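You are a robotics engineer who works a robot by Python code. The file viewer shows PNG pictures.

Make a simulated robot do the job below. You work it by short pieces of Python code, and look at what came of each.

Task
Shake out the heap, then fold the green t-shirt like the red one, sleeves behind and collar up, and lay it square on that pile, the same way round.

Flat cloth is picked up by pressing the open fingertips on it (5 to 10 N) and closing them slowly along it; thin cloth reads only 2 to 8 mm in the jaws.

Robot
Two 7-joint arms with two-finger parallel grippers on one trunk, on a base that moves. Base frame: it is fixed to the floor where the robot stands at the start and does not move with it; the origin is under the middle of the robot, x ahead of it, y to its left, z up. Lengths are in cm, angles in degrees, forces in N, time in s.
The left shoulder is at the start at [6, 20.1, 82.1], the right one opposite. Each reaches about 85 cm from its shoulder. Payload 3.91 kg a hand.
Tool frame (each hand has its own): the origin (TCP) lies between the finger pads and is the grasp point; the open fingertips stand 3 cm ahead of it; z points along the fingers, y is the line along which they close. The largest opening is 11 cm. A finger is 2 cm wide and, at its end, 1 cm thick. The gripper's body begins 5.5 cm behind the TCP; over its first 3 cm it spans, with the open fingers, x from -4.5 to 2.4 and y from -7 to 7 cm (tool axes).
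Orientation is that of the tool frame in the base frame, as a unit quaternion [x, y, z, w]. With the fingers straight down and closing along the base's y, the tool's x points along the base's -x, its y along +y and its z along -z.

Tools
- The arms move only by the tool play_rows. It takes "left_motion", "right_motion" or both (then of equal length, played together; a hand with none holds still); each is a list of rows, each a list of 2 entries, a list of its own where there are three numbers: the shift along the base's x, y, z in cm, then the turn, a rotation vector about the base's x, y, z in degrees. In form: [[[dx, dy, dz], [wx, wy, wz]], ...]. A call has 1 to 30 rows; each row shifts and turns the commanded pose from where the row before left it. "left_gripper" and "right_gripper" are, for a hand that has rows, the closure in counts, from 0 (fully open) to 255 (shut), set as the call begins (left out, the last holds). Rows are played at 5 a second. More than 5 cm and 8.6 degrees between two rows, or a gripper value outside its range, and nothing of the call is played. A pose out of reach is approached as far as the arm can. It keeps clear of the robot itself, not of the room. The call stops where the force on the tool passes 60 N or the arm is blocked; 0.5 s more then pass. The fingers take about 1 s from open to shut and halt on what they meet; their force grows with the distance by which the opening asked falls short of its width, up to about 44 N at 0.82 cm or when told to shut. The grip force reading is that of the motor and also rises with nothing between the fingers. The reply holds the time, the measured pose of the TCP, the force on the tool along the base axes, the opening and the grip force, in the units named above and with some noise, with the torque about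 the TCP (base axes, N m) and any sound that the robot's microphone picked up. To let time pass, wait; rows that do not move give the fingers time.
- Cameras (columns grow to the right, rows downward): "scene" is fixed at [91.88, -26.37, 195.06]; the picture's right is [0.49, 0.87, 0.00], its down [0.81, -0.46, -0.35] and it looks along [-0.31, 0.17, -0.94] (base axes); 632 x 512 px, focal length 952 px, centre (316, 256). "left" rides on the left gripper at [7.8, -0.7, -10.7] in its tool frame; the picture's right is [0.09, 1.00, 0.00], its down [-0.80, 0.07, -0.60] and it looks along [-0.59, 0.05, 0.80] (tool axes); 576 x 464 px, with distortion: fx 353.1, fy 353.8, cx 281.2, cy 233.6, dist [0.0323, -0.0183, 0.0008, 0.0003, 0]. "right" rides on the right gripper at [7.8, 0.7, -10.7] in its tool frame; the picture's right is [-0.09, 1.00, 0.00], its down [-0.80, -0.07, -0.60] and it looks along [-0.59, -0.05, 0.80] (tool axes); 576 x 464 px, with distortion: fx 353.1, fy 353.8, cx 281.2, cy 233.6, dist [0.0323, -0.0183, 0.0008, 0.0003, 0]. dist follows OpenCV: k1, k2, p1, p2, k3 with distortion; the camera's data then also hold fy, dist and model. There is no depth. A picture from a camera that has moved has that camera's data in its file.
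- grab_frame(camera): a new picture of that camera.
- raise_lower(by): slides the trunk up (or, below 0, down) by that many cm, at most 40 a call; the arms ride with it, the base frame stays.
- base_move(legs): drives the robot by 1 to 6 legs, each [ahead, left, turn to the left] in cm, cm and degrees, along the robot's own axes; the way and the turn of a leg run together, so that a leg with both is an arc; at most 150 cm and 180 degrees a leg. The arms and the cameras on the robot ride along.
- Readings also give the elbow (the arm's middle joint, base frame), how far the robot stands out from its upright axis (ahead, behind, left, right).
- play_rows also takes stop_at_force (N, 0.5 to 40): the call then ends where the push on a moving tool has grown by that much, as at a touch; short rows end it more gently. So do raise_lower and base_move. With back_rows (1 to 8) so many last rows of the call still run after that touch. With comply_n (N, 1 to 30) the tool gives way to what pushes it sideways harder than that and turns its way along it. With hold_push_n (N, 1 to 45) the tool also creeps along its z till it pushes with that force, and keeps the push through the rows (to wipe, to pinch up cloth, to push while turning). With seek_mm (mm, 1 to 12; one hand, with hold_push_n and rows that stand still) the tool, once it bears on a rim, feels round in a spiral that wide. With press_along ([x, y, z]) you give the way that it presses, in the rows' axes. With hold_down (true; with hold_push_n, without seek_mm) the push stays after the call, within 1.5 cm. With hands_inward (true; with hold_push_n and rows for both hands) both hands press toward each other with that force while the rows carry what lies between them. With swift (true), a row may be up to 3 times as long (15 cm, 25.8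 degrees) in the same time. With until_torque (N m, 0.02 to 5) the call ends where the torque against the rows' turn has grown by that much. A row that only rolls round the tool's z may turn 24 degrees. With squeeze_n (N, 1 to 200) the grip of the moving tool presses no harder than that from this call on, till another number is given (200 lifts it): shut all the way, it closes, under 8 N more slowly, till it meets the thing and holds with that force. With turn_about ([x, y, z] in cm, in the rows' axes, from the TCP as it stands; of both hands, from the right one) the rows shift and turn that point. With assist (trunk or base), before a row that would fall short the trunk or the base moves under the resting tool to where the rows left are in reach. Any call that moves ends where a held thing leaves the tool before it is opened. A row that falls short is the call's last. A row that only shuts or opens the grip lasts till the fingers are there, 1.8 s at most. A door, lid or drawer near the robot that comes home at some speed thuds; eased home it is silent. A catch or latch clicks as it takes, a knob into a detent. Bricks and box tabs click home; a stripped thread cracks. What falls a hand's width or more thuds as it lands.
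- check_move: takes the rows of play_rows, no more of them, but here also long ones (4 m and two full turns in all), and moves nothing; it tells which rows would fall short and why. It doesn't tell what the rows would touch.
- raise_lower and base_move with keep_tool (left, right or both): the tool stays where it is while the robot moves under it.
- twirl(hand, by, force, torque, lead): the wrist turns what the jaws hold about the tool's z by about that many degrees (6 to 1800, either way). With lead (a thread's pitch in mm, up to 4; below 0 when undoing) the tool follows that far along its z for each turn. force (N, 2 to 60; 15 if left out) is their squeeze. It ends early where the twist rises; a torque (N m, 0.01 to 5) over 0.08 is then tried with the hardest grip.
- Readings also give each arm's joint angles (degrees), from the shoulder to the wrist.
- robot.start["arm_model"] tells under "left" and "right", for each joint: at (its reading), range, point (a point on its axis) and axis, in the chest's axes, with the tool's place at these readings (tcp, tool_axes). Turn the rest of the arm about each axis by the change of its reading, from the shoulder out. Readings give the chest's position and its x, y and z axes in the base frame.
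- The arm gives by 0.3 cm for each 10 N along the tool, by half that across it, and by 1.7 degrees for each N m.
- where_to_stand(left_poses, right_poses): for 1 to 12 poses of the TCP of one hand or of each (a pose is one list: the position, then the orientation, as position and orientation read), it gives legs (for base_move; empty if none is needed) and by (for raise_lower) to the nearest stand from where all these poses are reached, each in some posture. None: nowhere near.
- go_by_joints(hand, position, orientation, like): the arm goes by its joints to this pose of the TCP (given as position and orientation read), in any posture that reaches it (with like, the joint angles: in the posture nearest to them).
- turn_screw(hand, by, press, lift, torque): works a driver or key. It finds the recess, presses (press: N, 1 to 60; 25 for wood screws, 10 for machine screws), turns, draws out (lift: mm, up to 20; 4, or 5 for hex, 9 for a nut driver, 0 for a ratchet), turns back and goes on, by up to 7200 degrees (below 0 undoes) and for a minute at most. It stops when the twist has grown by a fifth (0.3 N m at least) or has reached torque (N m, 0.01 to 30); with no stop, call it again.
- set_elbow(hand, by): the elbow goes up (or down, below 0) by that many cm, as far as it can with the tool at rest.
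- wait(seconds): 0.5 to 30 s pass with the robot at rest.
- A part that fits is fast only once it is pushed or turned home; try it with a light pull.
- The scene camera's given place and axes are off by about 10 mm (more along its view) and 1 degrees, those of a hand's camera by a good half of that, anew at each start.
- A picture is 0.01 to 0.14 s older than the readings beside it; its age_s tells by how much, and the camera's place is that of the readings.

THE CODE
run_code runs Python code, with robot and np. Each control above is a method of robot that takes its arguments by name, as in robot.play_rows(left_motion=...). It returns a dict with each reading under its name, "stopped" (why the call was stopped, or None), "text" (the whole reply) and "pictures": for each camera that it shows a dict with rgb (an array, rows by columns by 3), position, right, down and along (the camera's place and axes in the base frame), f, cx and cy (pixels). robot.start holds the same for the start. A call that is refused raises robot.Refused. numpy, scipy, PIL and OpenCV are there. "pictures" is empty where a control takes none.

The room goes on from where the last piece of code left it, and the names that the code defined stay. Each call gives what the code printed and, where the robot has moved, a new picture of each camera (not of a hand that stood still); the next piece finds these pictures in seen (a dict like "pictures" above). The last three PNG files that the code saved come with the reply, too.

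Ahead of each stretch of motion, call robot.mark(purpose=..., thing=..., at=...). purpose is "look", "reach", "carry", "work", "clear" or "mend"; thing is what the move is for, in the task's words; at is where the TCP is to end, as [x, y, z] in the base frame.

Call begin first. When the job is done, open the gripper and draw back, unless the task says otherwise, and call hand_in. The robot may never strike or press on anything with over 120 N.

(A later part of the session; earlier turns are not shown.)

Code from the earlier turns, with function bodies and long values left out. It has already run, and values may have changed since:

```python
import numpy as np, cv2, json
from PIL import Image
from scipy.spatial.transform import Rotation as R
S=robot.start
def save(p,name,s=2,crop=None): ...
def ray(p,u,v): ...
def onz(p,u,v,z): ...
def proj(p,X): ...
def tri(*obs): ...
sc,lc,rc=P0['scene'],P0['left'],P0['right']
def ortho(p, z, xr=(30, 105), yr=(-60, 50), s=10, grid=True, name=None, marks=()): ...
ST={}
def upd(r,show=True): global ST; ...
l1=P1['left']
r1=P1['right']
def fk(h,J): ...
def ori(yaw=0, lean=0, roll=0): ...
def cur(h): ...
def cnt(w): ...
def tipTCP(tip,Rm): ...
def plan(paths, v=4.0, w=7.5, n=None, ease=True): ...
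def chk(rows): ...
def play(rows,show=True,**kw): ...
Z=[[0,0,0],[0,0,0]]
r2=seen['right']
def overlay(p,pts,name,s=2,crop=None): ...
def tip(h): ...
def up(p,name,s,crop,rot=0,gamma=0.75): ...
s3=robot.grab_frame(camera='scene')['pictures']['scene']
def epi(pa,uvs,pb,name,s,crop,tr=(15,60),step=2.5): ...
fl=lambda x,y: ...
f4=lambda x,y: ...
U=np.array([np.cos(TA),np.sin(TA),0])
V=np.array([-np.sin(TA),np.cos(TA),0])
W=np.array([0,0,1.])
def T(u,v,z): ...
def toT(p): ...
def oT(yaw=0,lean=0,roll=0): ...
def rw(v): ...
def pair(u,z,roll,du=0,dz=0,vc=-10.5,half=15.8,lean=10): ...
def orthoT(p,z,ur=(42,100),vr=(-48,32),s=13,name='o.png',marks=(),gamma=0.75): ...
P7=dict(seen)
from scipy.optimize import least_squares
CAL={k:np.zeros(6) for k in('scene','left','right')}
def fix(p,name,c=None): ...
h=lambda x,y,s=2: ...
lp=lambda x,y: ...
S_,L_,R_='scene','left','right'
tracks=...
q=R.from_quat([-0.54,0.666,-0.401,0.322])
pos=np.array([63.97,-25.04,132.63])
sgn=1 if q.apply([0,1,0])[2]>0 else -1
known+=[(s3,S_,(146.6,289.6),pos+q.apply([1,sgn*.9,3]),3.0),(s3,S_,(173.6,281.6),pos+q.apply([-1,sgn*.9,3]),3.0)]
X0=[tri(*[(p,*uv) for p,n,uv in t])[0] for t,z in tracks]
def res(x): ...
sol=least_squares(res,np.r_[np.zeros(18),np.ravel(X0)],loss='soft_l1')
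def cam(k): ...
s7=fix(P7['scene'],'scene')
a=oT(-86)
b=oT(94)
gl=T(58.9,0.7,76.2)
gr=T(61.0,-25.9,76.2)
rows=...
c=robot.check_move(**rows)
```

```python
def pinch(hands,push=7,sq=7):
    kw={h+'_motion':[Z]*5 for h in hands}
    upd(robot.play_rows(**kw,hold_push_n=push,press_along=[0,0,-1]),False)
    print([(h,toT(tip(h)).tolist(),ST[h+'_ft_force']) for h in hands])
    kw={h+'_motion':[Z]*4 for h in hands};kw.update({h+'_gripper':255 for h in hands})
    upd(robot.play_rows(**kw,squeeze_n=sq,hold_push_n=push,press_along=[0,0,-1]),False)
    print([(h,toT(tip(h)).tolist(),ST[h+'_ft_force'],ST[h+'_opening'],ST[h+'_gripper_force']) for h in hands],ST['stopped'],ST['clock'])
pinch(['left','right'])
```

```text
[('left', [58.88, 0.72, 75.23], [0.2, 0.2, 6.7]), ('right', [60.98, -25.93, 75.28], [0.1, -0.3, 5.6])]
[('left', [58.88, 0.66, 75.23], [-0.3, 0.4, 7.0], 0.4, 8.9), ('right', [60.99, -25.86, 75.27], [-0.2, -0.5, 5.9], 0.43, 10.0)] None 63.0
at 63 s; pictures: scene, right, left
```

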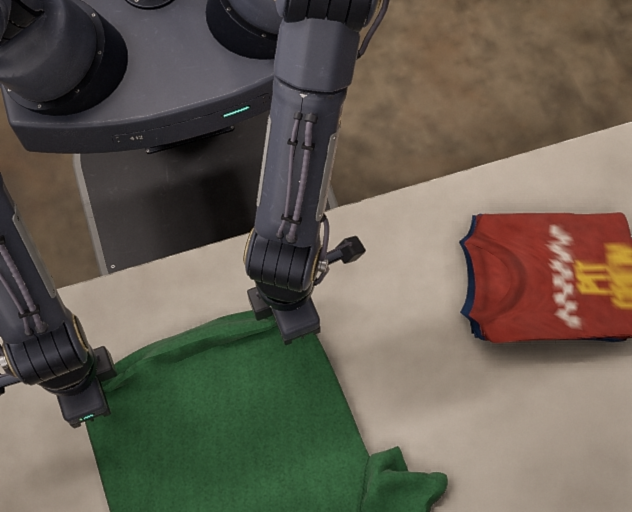

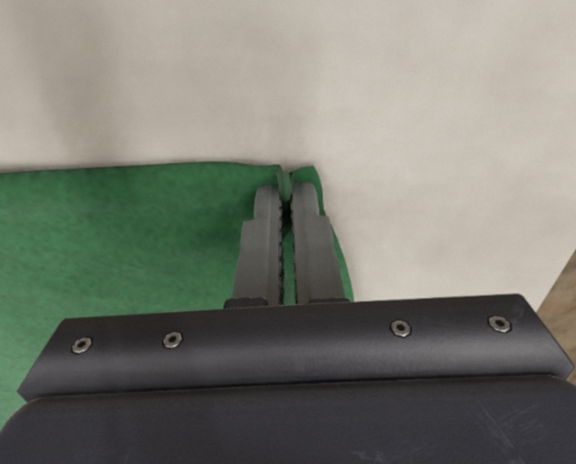

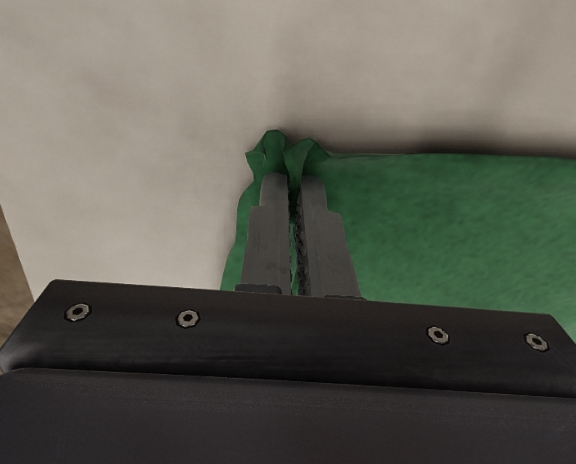

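```python
def pair2(u,z,roll,yaw=0,vc=-12,half=13.4,lean=0):
    a=oT(-90+yaw,lean,roll);b=oT(90+yaw,lean,-roll);s_,c_=np.sin(np.radians(yaw)),np.cos(np.radians(yaw))
    return (tipTCP(T(u-half*s_,vc+half*c_,z),a),a),(tipTCP(T(u+half*s_,vc-half*c_,z),b),b)
def playpair(W_,v=3,w=6,pre=0,**kw):
    rows=plan({'left':[x[0] for x in W_],'right':[x[1] for x in W_]},v=v,w=w)
    c=robot.check_move(**rows)
    if 'every row' not in c['text']: print(c['text']);return None
    rows={k:[Z]*pre+x for k,x in rows.items()}
    return play(rows,**kw)
W_=[pair2(61,82,6,4,-12.6),pair2(66,100,24,2,-12.2),pair2(71,121,42,0,-11.5)]
robot.mark(purpose='work',thing='green t-shirt: lift it by the hem and shake it out',at=W_[-1][0][0].round(1).tolist())
r=playpair(W_,v=3.5,pre=2,squeeze_n=200,left_gripper=255,right_gripper=255)
```

```text
t 66.9 stopped None
  left [67.92, -12.83, 122.99] [0.726, 0.588, 0.223, 0.277] F [-0.4, 0.3, -0.9] open 0.32 g 44.8 J [-48.1, 24.7, -19.8, 69.6, -31.2, 60.8, -56.2]
  right [62.15, -39.1, 123.07] [-0.585, 0.727, -0.279, 0.227] F [0.3, 0.3, -0.5] open 0.4 g 8.3 J [-36.1, 12.8, -23.6, 75.7, -23.8, 55.5, -76.0]
  ["left joints allow a turn about the tool's z of: [120.0, -270.0]", "right joints allow a turn about the tool's z of: [290.0, -100.0]"]
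at 67 s; pictures: scene, right, left
```

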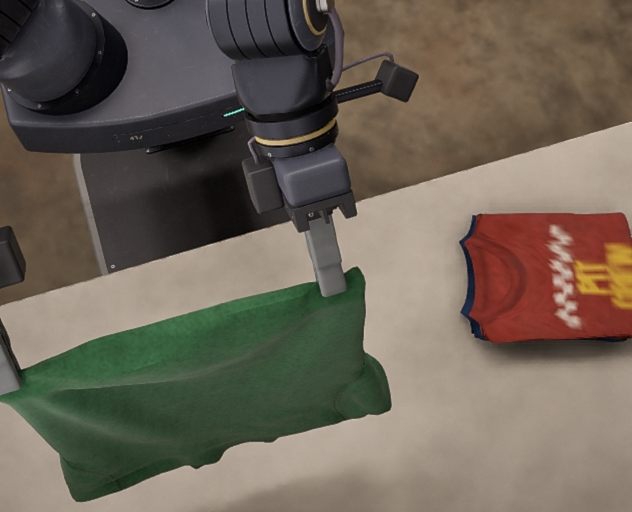

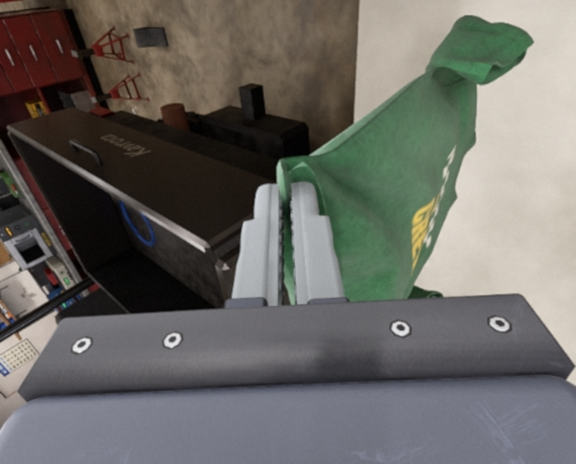

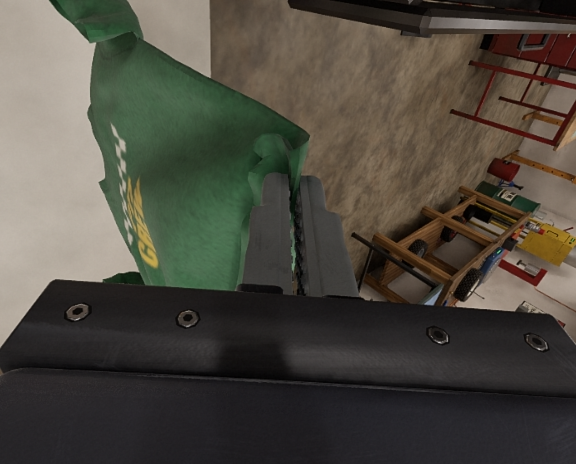

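```python
r=upd(robot.play_rows(right_motion=[Z]*2,right_gripper=255,squeeze_n=200))
P8={k:cam(k) for k in('scene','left','right')}
up(P8['right'],'a.png',4,(340,0,576,310))
up(P8['left'],'b.png',4,(0,0,240,300))
up(P8['scene'],'c.png',3,(0,250,420,512))
```

```text
t 69.8 stopped None
  left [67.93, -12.82, 122.95] [0.726, 0.589, 0.224, 0.277] F [-0.6, 0.1, -0.9] open 0.32 g 44.4 J [-48.1, 24.7, -19.8, 69.6, -31.2, 60.8, -56.1]
  right [62.14, -39.11, 123.01] [-0.585, 0.727, -0.279, 0.227] F [0.1, 0.4, -0.3] open 0.4 g 7.9 J [-36.1, 12.8, -23.6, 75.8, -23.8, 55.5, -76.0]
  ["right joints allow a turn about the tool's z of: [290.0, -100.0]"]
at 70 s; pictures: scene, a.png, b.png, c.png
```

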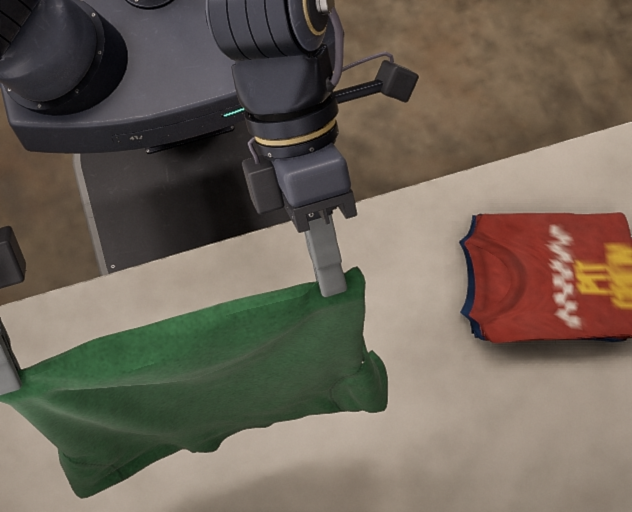

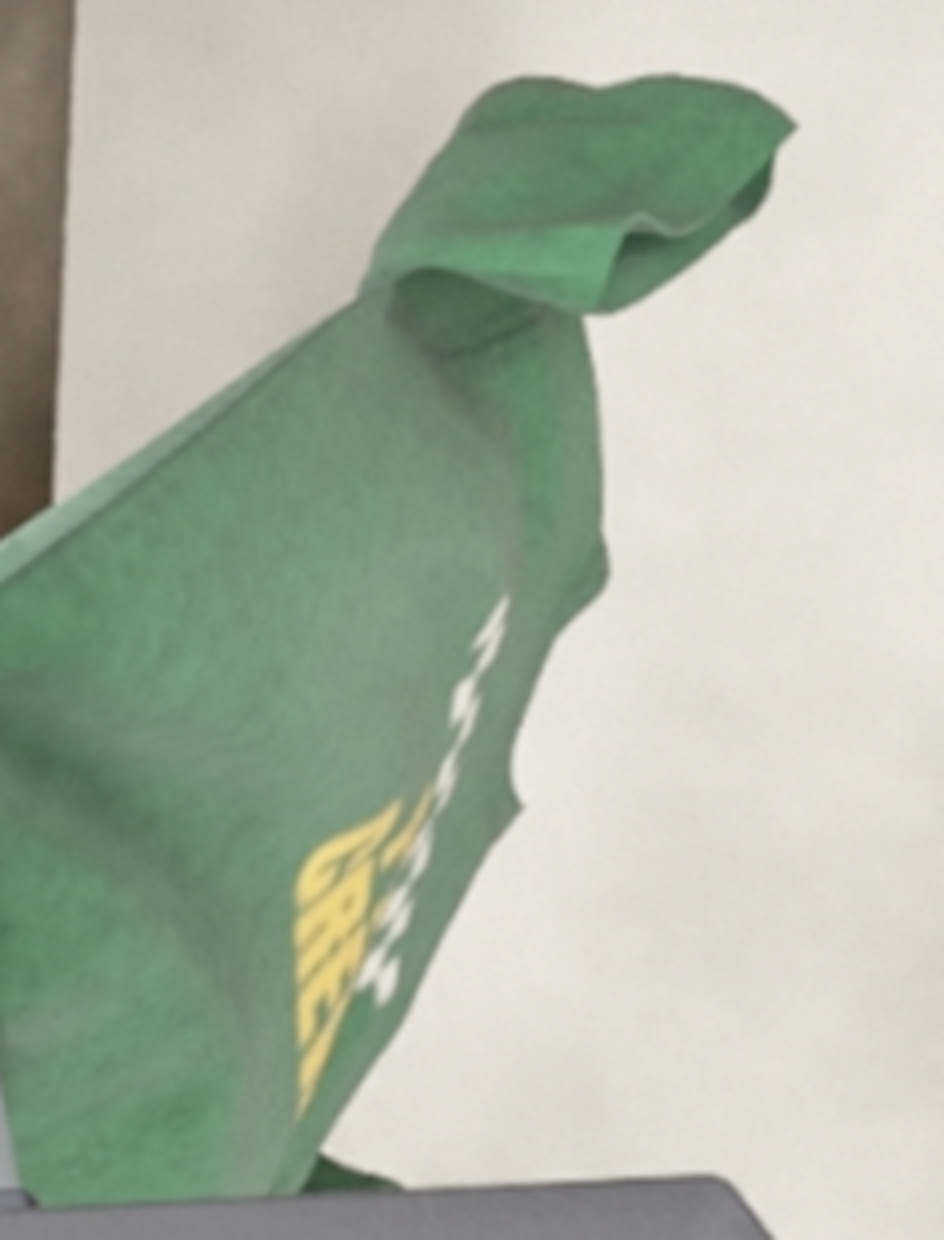

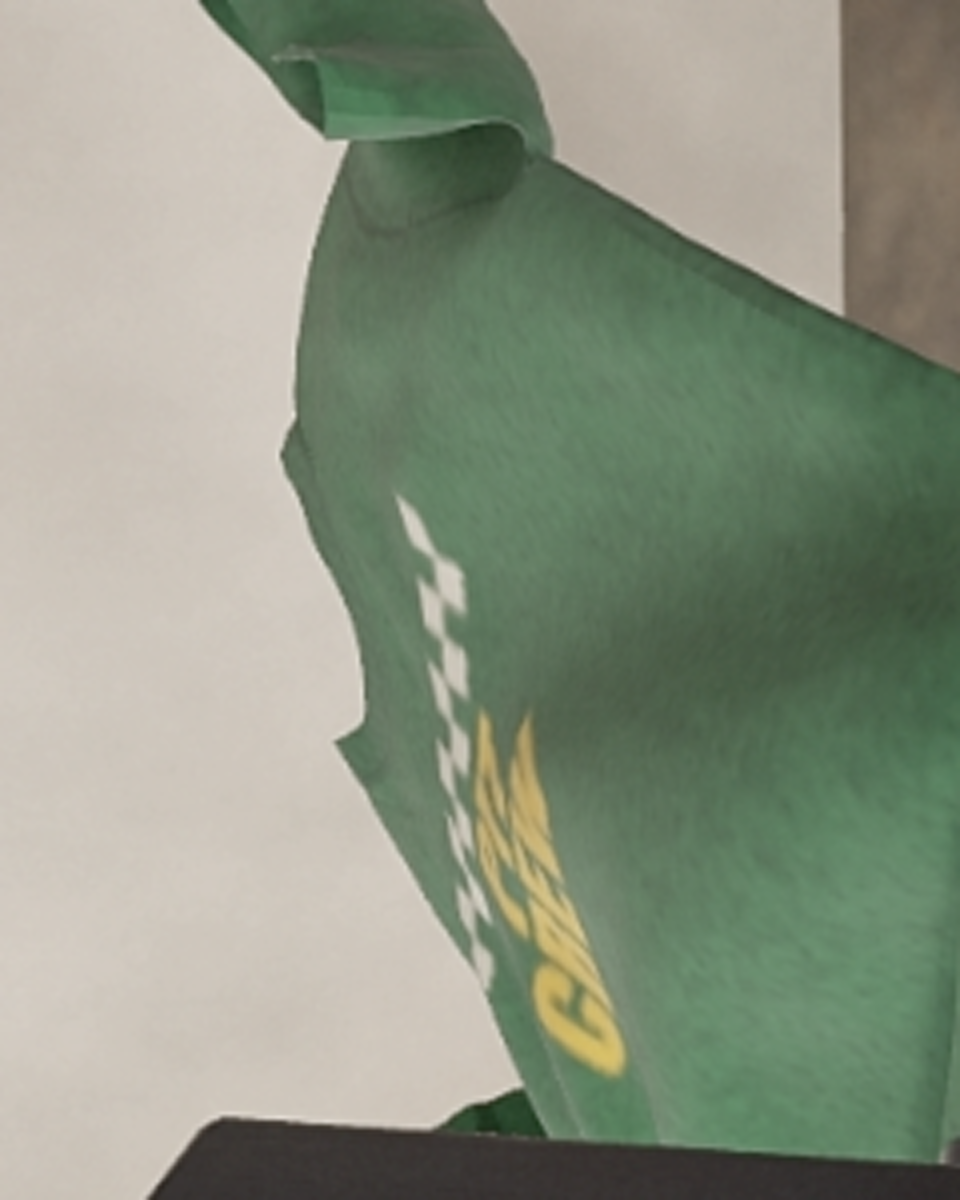

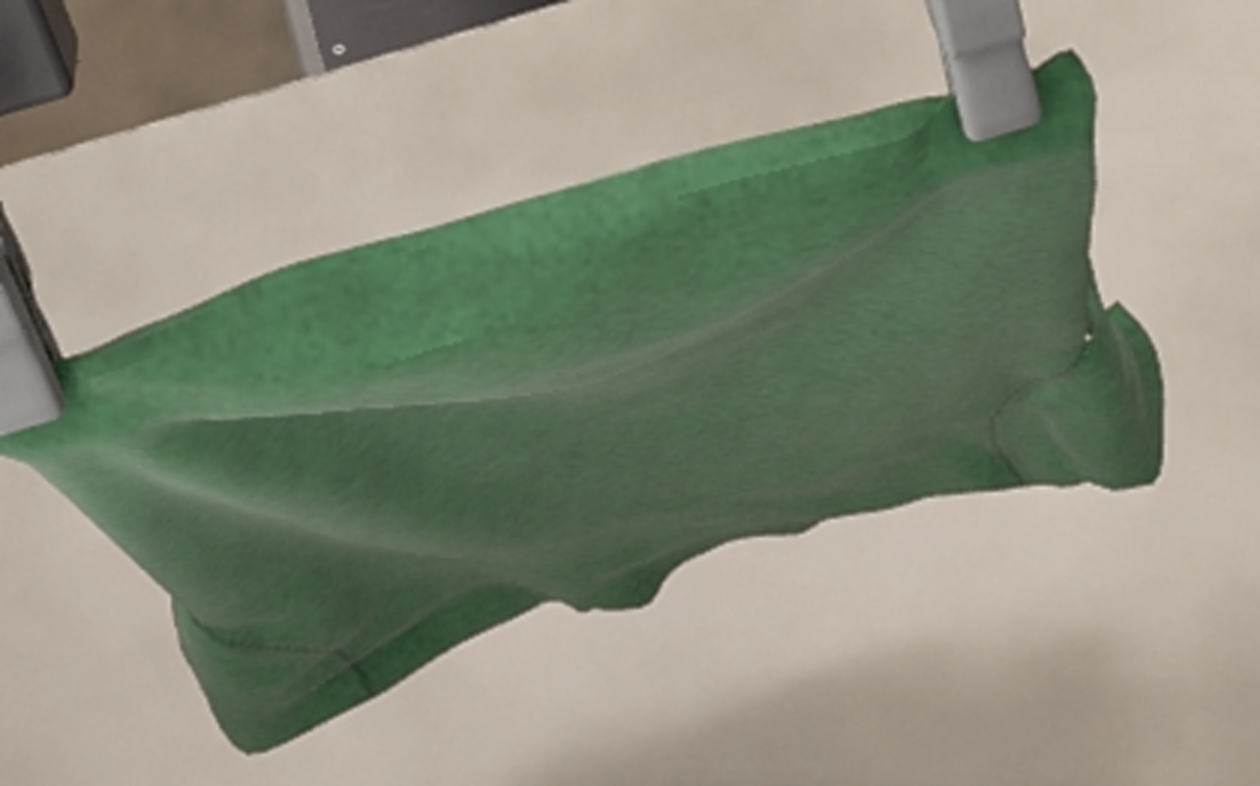

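```python
ra=lambda x,y:(340+x/4-.4,y/4-.4);lb=lambda x,y:(x/4-.4,y/4-.4);sc_=lambda x,y:(x/3-.33,250+y/3-.33)
rr,ll,ss=P8['right'],P8['left'],P8['scene']
for nm,o in [('neck R',[(rr,*ra(608,572)),(ll,*lb(335,742))]),('neck L',[(rr,*ra(523,805)),(ll,*lb(281,455))]),
             ('armpit L',[(ll,*lb(540,155)),(ss,*sc_(1088,340))]),('armpit R',[(rr,*ra(362,290)),(ss,*sc_(178,605))]),('cuff L under',[(ll,*lb(326,138)),(ss,*sc_(1118,300))])]:
    X,e=tri(*o);print(nm,toT(X),e)
for nm,p,uv in [('cuffR top',rr,ra(797,125)),('cuffR under',rr,ra(600,312)),('shoulderR',rr,ra(580,315)),('elbow R',rr,ra(500,85)),('cuffL',ll,lb(200,0)),('shoulder L',ll,lb(345,170))]:
    print(nm,[toT(onz(p,*uv,z)).tolist() for z in(84,88,92,96)])
```

```text
neck R [ 70.97 -14.71  84.58] [0.21, 0.21]
neck L [71.67 -5.87 83.82] [0.22, 0.22]
armpit L [ 73.39   4.72 100.37] [0.13, 0.13]
armpit R [ 73.13 -26.25 101.57] [0.02, 0.02]
cuff L under [71.11  5.54 97.49] [1.29, 1.29]
cuffR top [[69.97, -26.4, 84.0], [69.23, -27.02, 88.0], [68.5, -27.65, 92.0], [67.76, -28.28, 96.0]]
cuffR under [[73.35, -21.71, 84.0], [72.32, -22.74, 88.0], [71.29, -23.76, 92.0], [70.27, -24.79, 96.0]]
shoulderR [[73.84, -21.59, 84.0], [72.77, -22.62, 88.0], [71.71, -23.66, 92.0], [70.64, -24.7, 96.0]]
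elbow R [[77.27, -27.22, 84.0], [75.91, -27.78, 88.0], [74.55, -28.33, 92.0], [73.19, -28.89, 96.0]]
cuffL [[72.11, 5.23, 84.0], [71.15, 5.62, 88.0], [70.19, 6.01, 92.0], [69.23, 6.4, 96.0]]
shoulder L [[74.67, 1.48, 84.0], [73.49, 2.19, 88.0], [72.31, 2.9, 92.0], [71.13, 3.61, 96.0]]
at 70 s; pictures: none, as the robot has not moved
```

```python
W_=[pair2(83,119.5,48,0,-11.5),pair2(90,114.5,52,0,-11.5),pair2(87,108.5,46,0,-11.5),pair2(76,97,35,0,-11.5),pair2(63,85.5,22,0,-11.5),pair2(54,78.5,10,0,-11.5),pair2(51.3,75.7,2,0,-11.5)]
robot.mark(purpose='work',thing='green t-shirt: lay it flat, face down',at=W_[-1][0][0].round(1).tolist())
r=playpair(W_,v=3.3)
if r: orthoT(cam('scene'),75.4)
```

```text
t 75.4 stopped None
  left [50.38, -9.1, 78.8] [0.779, 0.627, 0.01, 0.015] F [0.3, -0.2, 1.7] open 0.29 g 44.2 J [-33.0, 49.3, -13.8, 115.6, -22.2, 23.4, -46.0]
  right [44.61, -35.19, 78.83] [-0.628, 0.778, -0.014, 0.013] F [0.6, -0.1, 2.1] open 0.4 g 8.4 J [-17.0, 39.9, -24.2, 122.1, -15.0, 18.2, -78.0]
  ["left joints allow a turn about the tool's z of: [160.0, -290.0]", "right joints allow a turn about the tool's z of: [320.0, -140.0]"]
at 75 s; pictures: scene, right, left, o.png
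```

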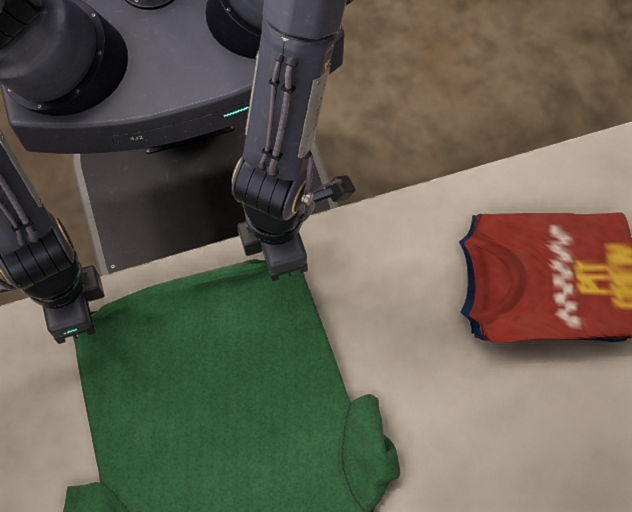

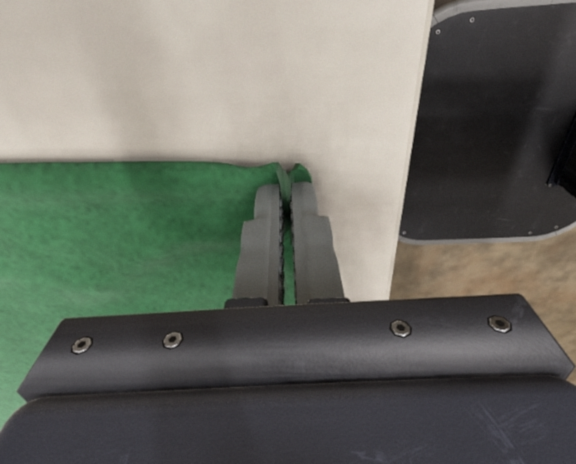

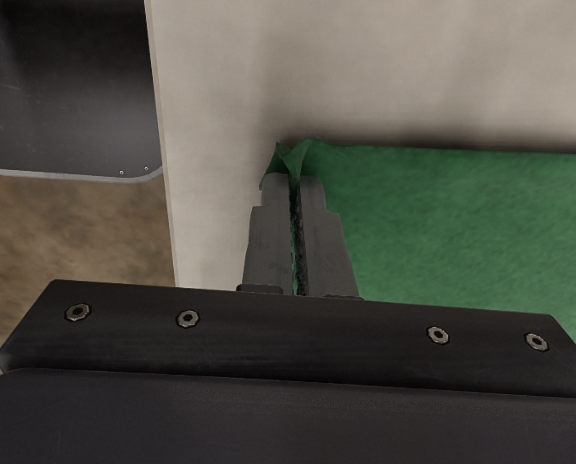

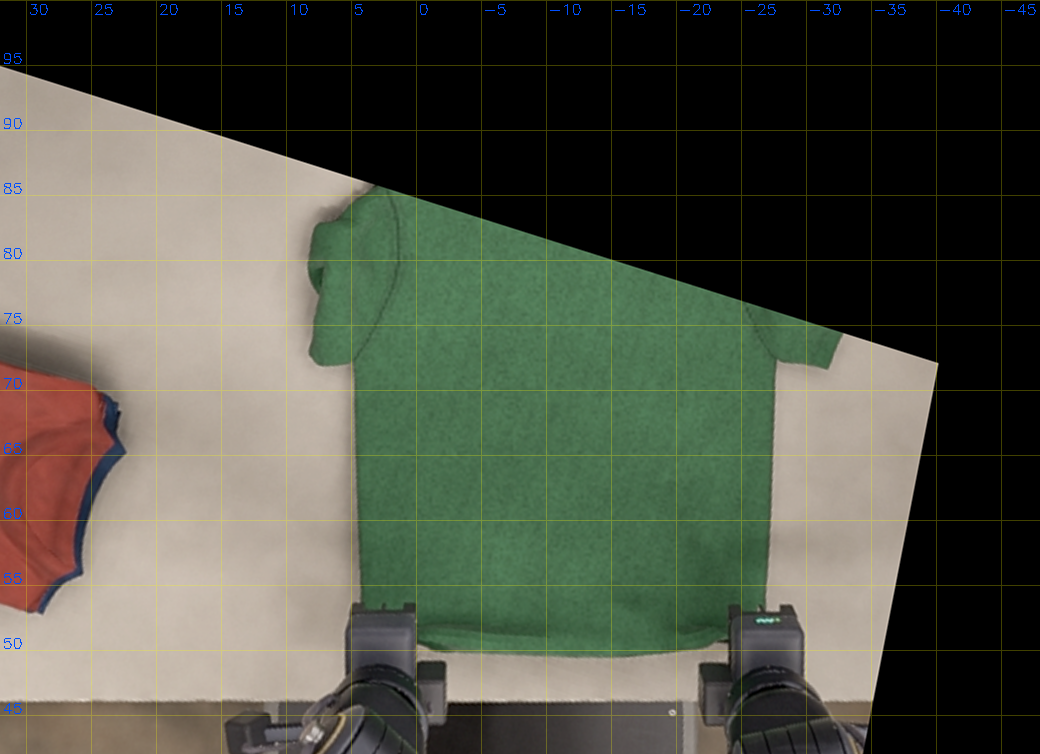

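```python
robot.mark(purpose='clear',thing='green t-shirt',at=T(60,0,98).round(1).tolist())
rw3=[Z,rw(T(-.6,0,0)),rw(T(-.6,0,0)),rw(T(-.5,0,0)),Z]
r=upd(robot.play_rows(left_motion=rw3,right_motion=rw3,left_gripper=cnt(4.5),right_gripper=cnt(4.5),squeeze_n=200),False)
print(ST['left_opening'],ST['right_opening'])
pl,ql=cur('left');pr,qr=cur('right')
W_=[((pl+[0,0,5],oT(-82)),(pr+[0,0,5],oT(82))),((T(62,0,98),oT(0,8)),(T(58,-22,98),oT(0,8)))]
r=playpair(W_,v=3.5,w=8)
P9={k:cam(k) for k in('scene','left','right')}
a=orthoT(P9['left'],75.5,ur=(65,98),vr=(-42,16),s=18,name=None);b=orthoT(P9['right'],75.5,ur=(65,98),vr=(-42,16),s=18,name=None)
Image.fromarray(np.vstack([a,b])).save('a.png');orthoT(P9['scene'],75.5);
```

```text
4.46 4.46
t 80.3 stopped None
  left [60.61, -13.21, 97.94] [0.108, 0.992, -0.01, 0.069] F [0.2, 0.3, -0.1] open 4.46 g 0.0 J [-50.8, 40.2, -35.6, 89.2, 1.0, 56.0, 20.2]
  right [51.94, -33.8, 98.0] [0.107, 0.992, -0.006, 0.067] F [0.0, 0.3, 0.5] open 4.46 g 0.1 J [-51.5, 27.2, -51.7, 104.4, 0.8, 51.2, 2.5]
  ["left joints allow a turn about the tool's z of: [220.0, -190.0]", "right joints allow a turn about the tool's z of: [220.0, -200.0]"]
at 80 s; pictures: scene, right, left, a.png, o.png
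```

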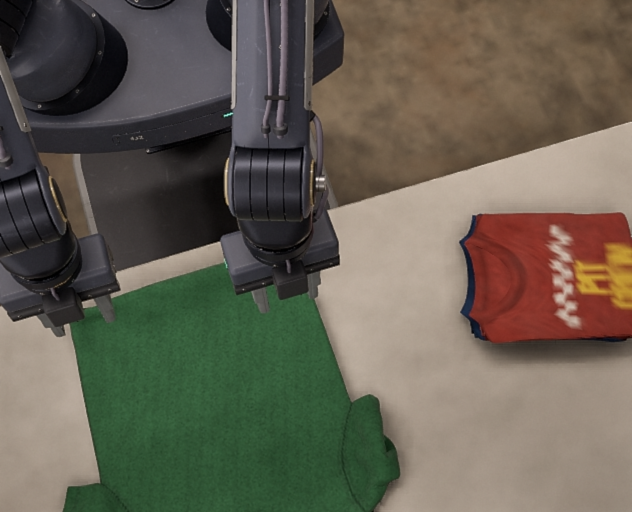

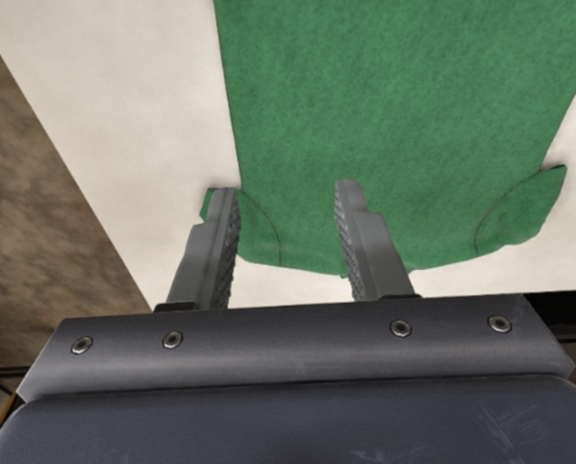

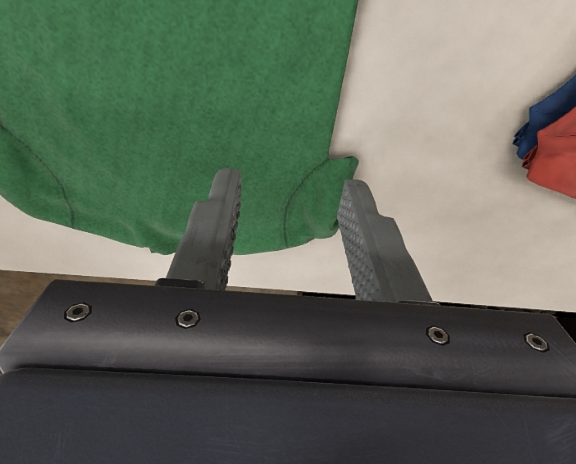

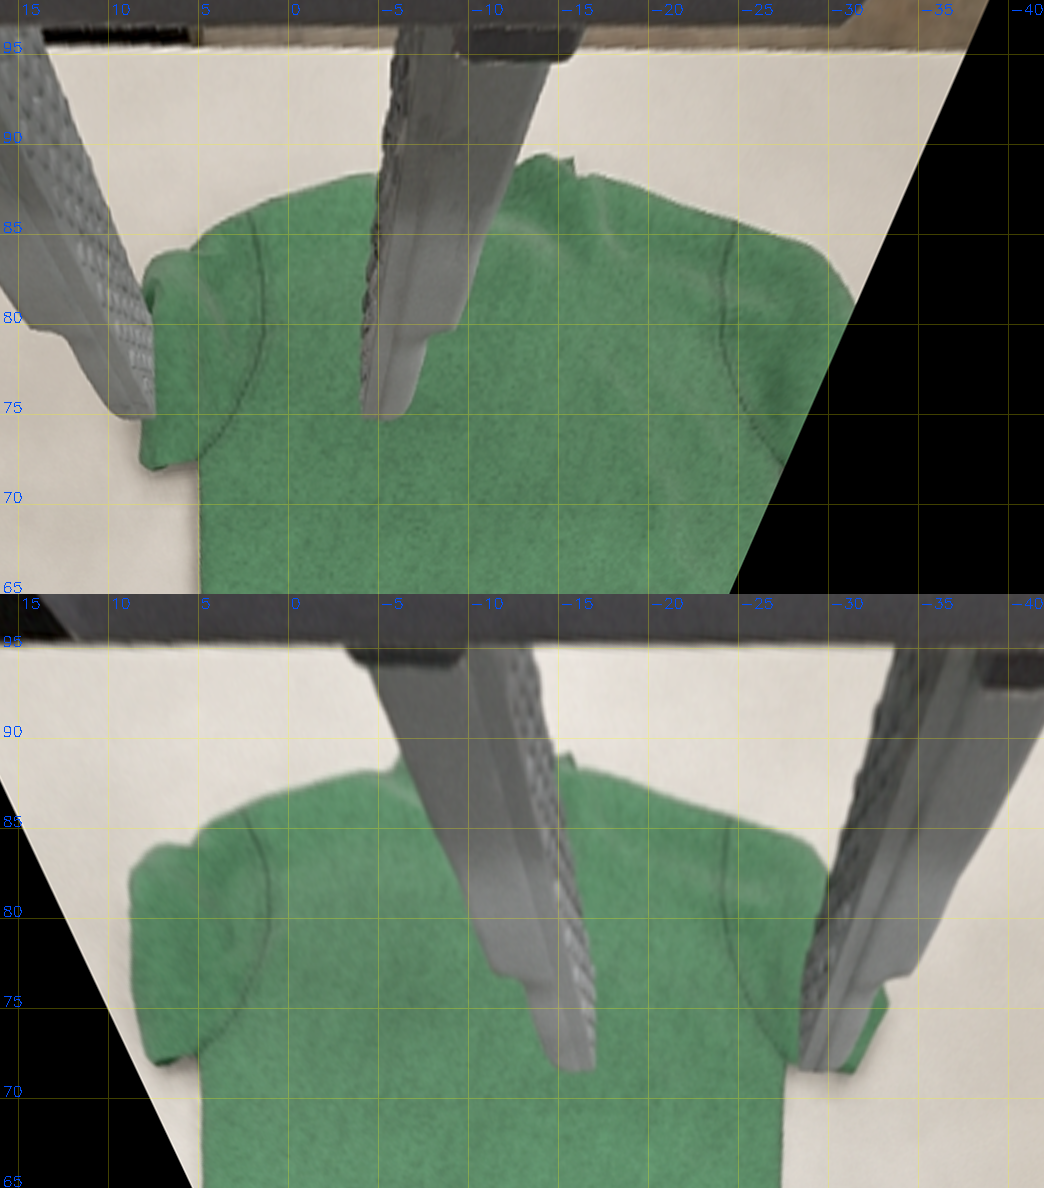

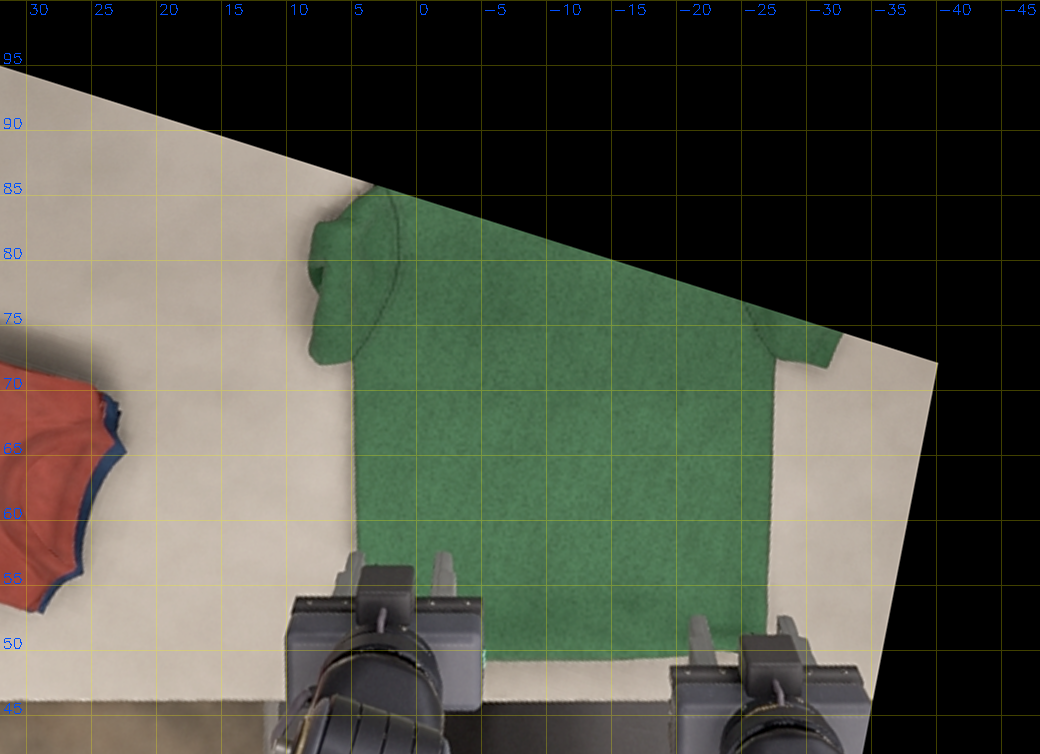

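```python
def wp(u,v,z,q): return (tipTCP(T(u,v,z),q),q)
qL=oT(0,18,-2);qR=oT(0,0,-3)
A=[(wp(79,5.5,85,qL),wp(51.5,-3,85,qR)),(wp(80.5,6.2,79.5,qL),wp(51.5,3.8,79,qR))]
F=[(wp(81.3,6.2,75.6,qL),wp(51.5,3.8,75.3,qR)),(wp(81.3,0,81.5,oT(0,22,10)),wp(51.5,-1,80,oT(0,0,15))),(wp(81.3,-6,76.8,oT(0,28,25)),wp(51.5,-5.2,76.4,oT(0,0,35)))]
rows=plan({'left':[x[0] for x in A+F],'right':[x[1] for x in A+F]},v=4.5,w=8);chk(rows)
```

```text
check 15 every row is in reach
at 80 s; pictures: scene
```

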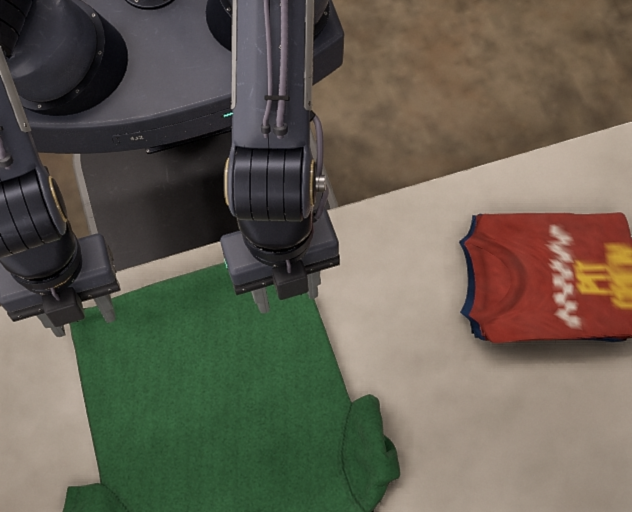

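```python
robot.mark(purpose='reach',thing='left edge of the green t-shirt: sleeve and hem corner',at=F[0][0][0].round(1).tolist())
r=playpair(A,v=3.5,w=7,left_gripper=cnt(4.2),right_gripper=cnt(3.5))
P10={k:cam(k) for k in('left','right')}
a=orthoT(P10['left'],75.8,ur=(70,92),vr=(-6,14),s=30,name=None);b=orthoT(P10['right'],75.5,ur=(43,65),vr=(-6,14),s=30,name=None)
Image.fromarray(np.hstack([a,b])).save('a.png')
```

```text
t 83.7 stopped None
  left [79.15, -10.78, 82.43] [0.104, 0.982, -0.033, 0.154] F [-0.4, 0.1, -0.1] open 4.18 g 0.0 J [-22.7, 65.8, -27.5, 64.0, 5.9, 38.4, 6.8]
  right [51.17, -7.14, 82.01] [0.108, 0.994, -0.028, -0.002] F [0.1, 0.1, 0.0] open 3.46 g 0.1 J [-63.3, 63.2, -32.7, 95.8, 17.5, 43.5, 28.4]
  ["left joints allow a turn about the tool's z of: [210.0, -20.0]", "right joints allow a turn about the tool's z of: [60.0, -260.0]"]
at 84 s; pictures: scene, right, left, a.png
```

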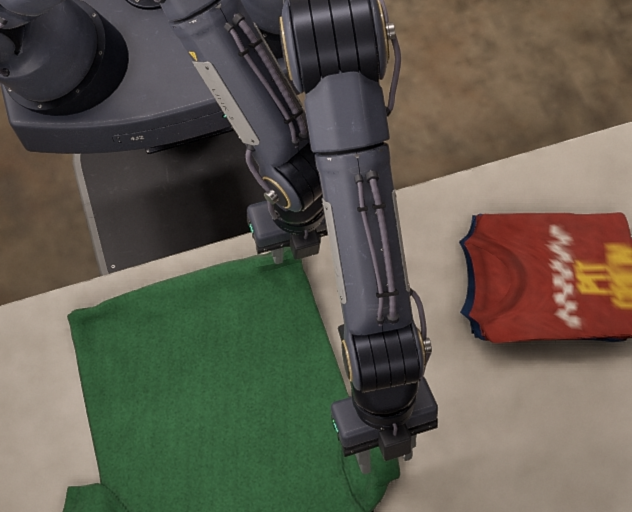

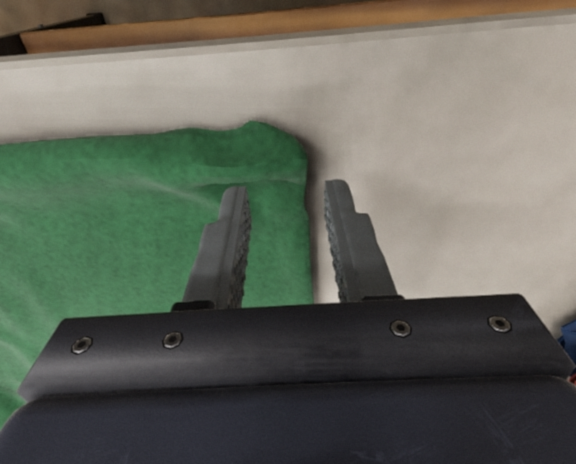

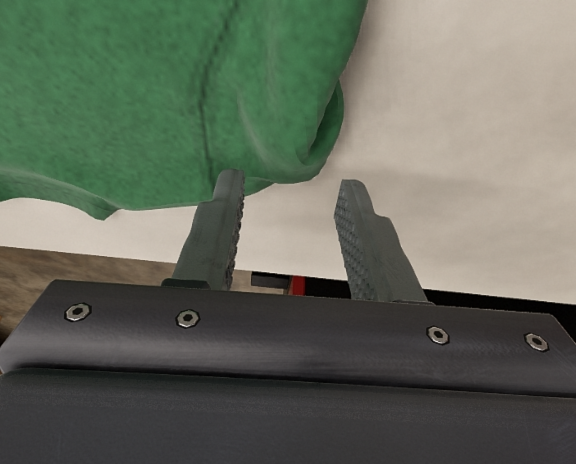

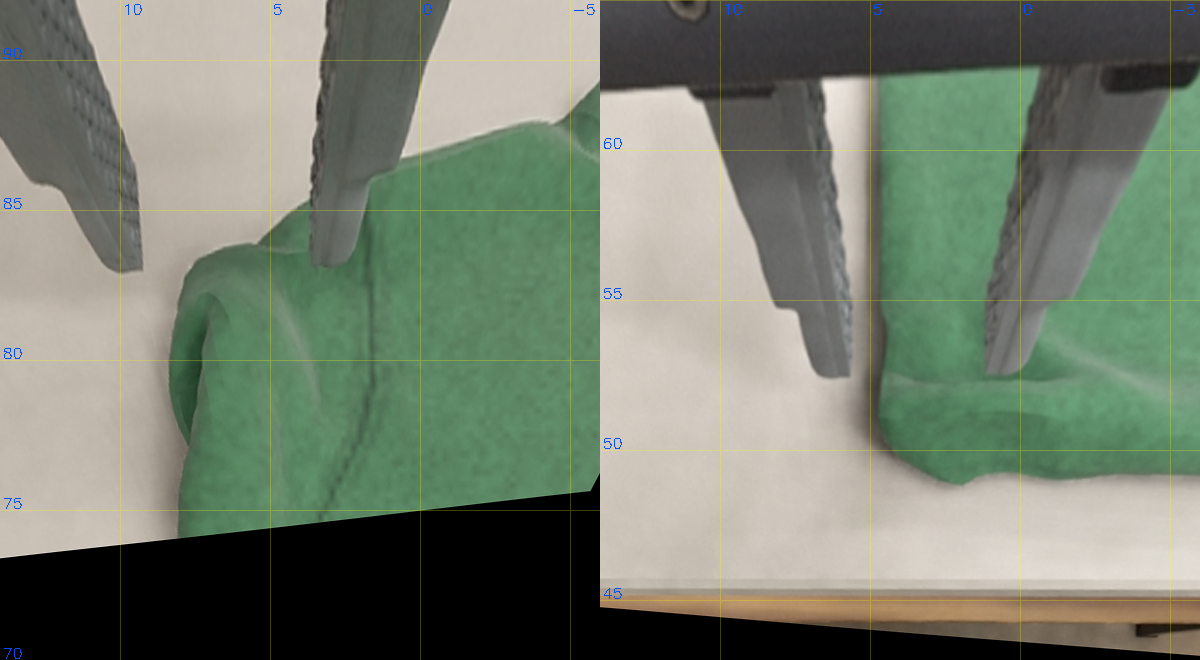

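```python
r=playpair([(wp(81.6,6.3,76.5,qL),wp(51.9,3.7,75.9,qR))],v=1.5,show=False)
pinch(['left','right'])
```

```text
[('left', [81.57, 6.32, 75.36], [-0.6, 1.5, 6.1]), ('right', [51.89, 3.76, 75.21], [-1.0, -0.3, 6.9])]
[('left', [81.65, 6.26, 75.42], [-0.2, -0.7, 6.7], 0.47, 9.7), ('right', [51.94, 3.73, 75.29], [0.2, -1.2, 7.2], 0.29, 18.8)] None 90.4
at 90 s; pictures: scene, right, left
```

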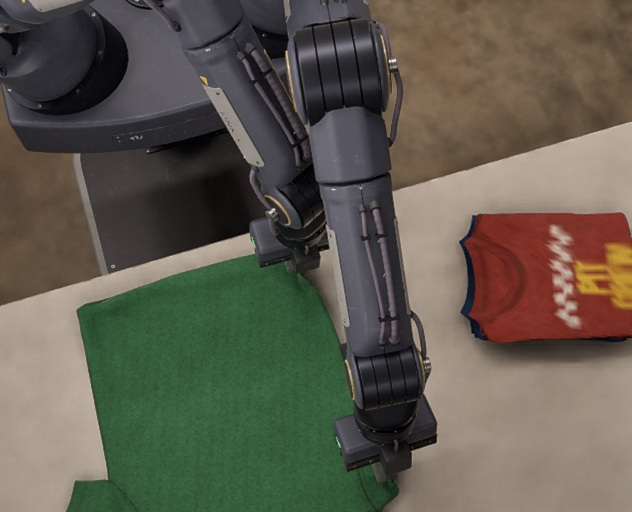

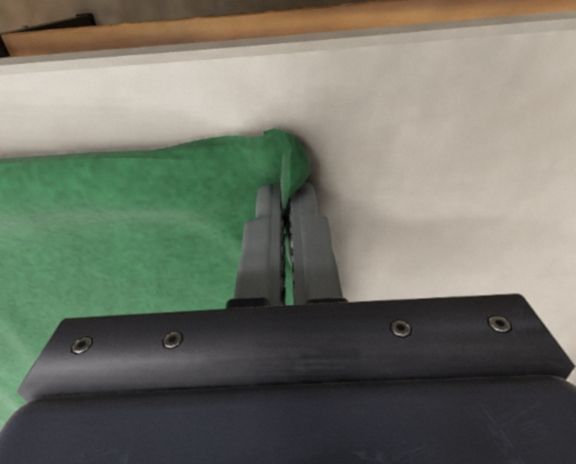

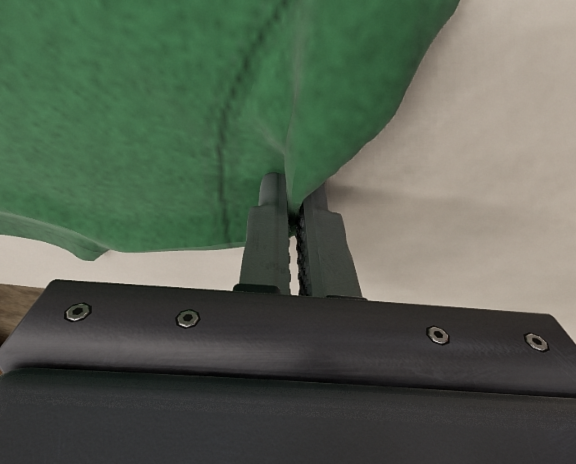

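```python
s11=cam('scene');orthoT(s11,75.5);
def gmask(p):
    im=p['rgb'].astype(int);return (im[...,1]>im[...,0]+15)&(im[...,1]>im[...,2]+8)
def edges(p,us,z=75.5,vr=(-45,20)):
    m=gmask(p).astype(np.float32);out=[]
    vs=np.arange(vr[0],vr[1],.05)
    for u in us:
        uv=proj(p,u*U+vs[:,None]*V+z*W).astype(np.float32)
        g=cv2.remap(m,uv[None,:,0].copy(),uv[None,:,1].copy(),cv2.INTER_LINEAR)[0]>.5
        out.append((u,round(vs[g].min(),1),round(vs[g].max(),1)) if g.any() else (u,None,None))
    return [tuple(float(x) if x is not None else None for x in o) for o in out]
print(edges(P9['scene'],[52,55,60,65,70]));print(edges(s11,[52,55,60,65,70]))
```

```text
[(52.0, -26.9, -5.1), (55.0, -26.9, 0.1), (60.0, -27.1, 4.5), (65.0, -27.3, 4.6), (70.0, -27.4, 4.7)]
[(52.0, -25.5, 2.2), (55.0, -25.7, 4.4), (60.0, -25.9, 5.6), (65.0, -26.1, 5.7), (70.0, -26.3, 5.1)]
at 90 s; pictures: o.png
```

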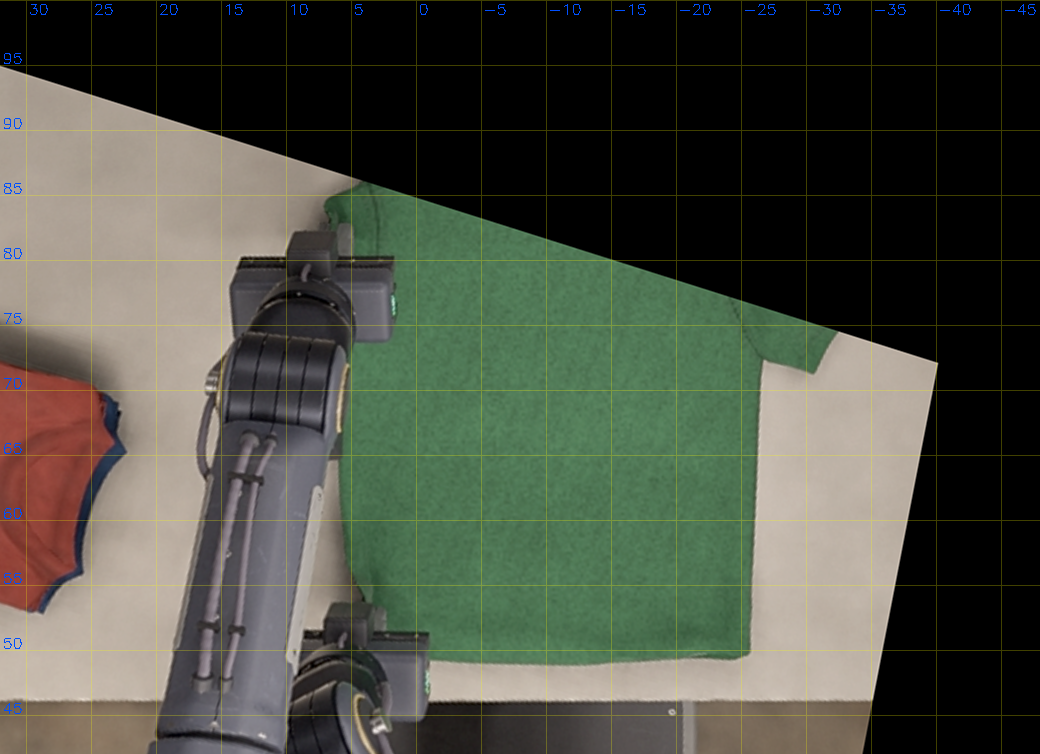

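```python
def arc(u0,u1,v0,v1,z0,z1,l0,l1,r0,r1,hk=0.85,n=6):
    o=[];c=(v0+v1)/2;rad=(v0-v1)/2
    for i in range(1,n+1):
        s=i/n;th=np.pi*s
        o.append(wp(u0+(u1-u0)*s,c+rad*np.cos(th),z0+(z1-z0)*s+abs(rad)*hk*np.sin(th),oT(0,l0+(l1-l0)*s,r0+(r1-r0)*s)))
    return o
wl=arc(81.65,81.9,6.3,-7.2,75.5,77.0,18,29,-2,24);wr=arc(51.9,51.7,3.7,-5.4,75.3,76.3,0,0,-3,35)
robot.mark(purpose='work',thing='green t-shirt: fold the left side and sleeve onto the back',at=wl[-1][0].round(1).tolist())
r=playpair(list(zip(wl,wr)),v=1.7,w=4.5,squeeze_n=200)
if r: orthoT(cam('scene'),75.7)
```

```text
t 94.4 stopped None
  left [76.71, -25.2, 78.97] [0.154, 0.936, 0.177, 0.262] F [-0.5, 0.3, 0.2] open 0.36 g 44.1 J [-42.6, 93.1, -46.2, 40.5, -6.1, 51.3, 35.3]
  right [48.97, -18.1, 78.6] [0.101, 0.948, 0.299, 0.029] F [0.6, -0.1, 2.1] open 0.29 g 17.8 J [3.8, 49.3, 9.8, 117.1, 29.3, 15.6, -25.9]
  ["left joints allow a turn about the tool's z of: [220.0, -150.0]", "right joints allow a turn about the tool's z of: [230.0, -230.0]"]
at 94 s; pictures: scene, right, left, o.png
```

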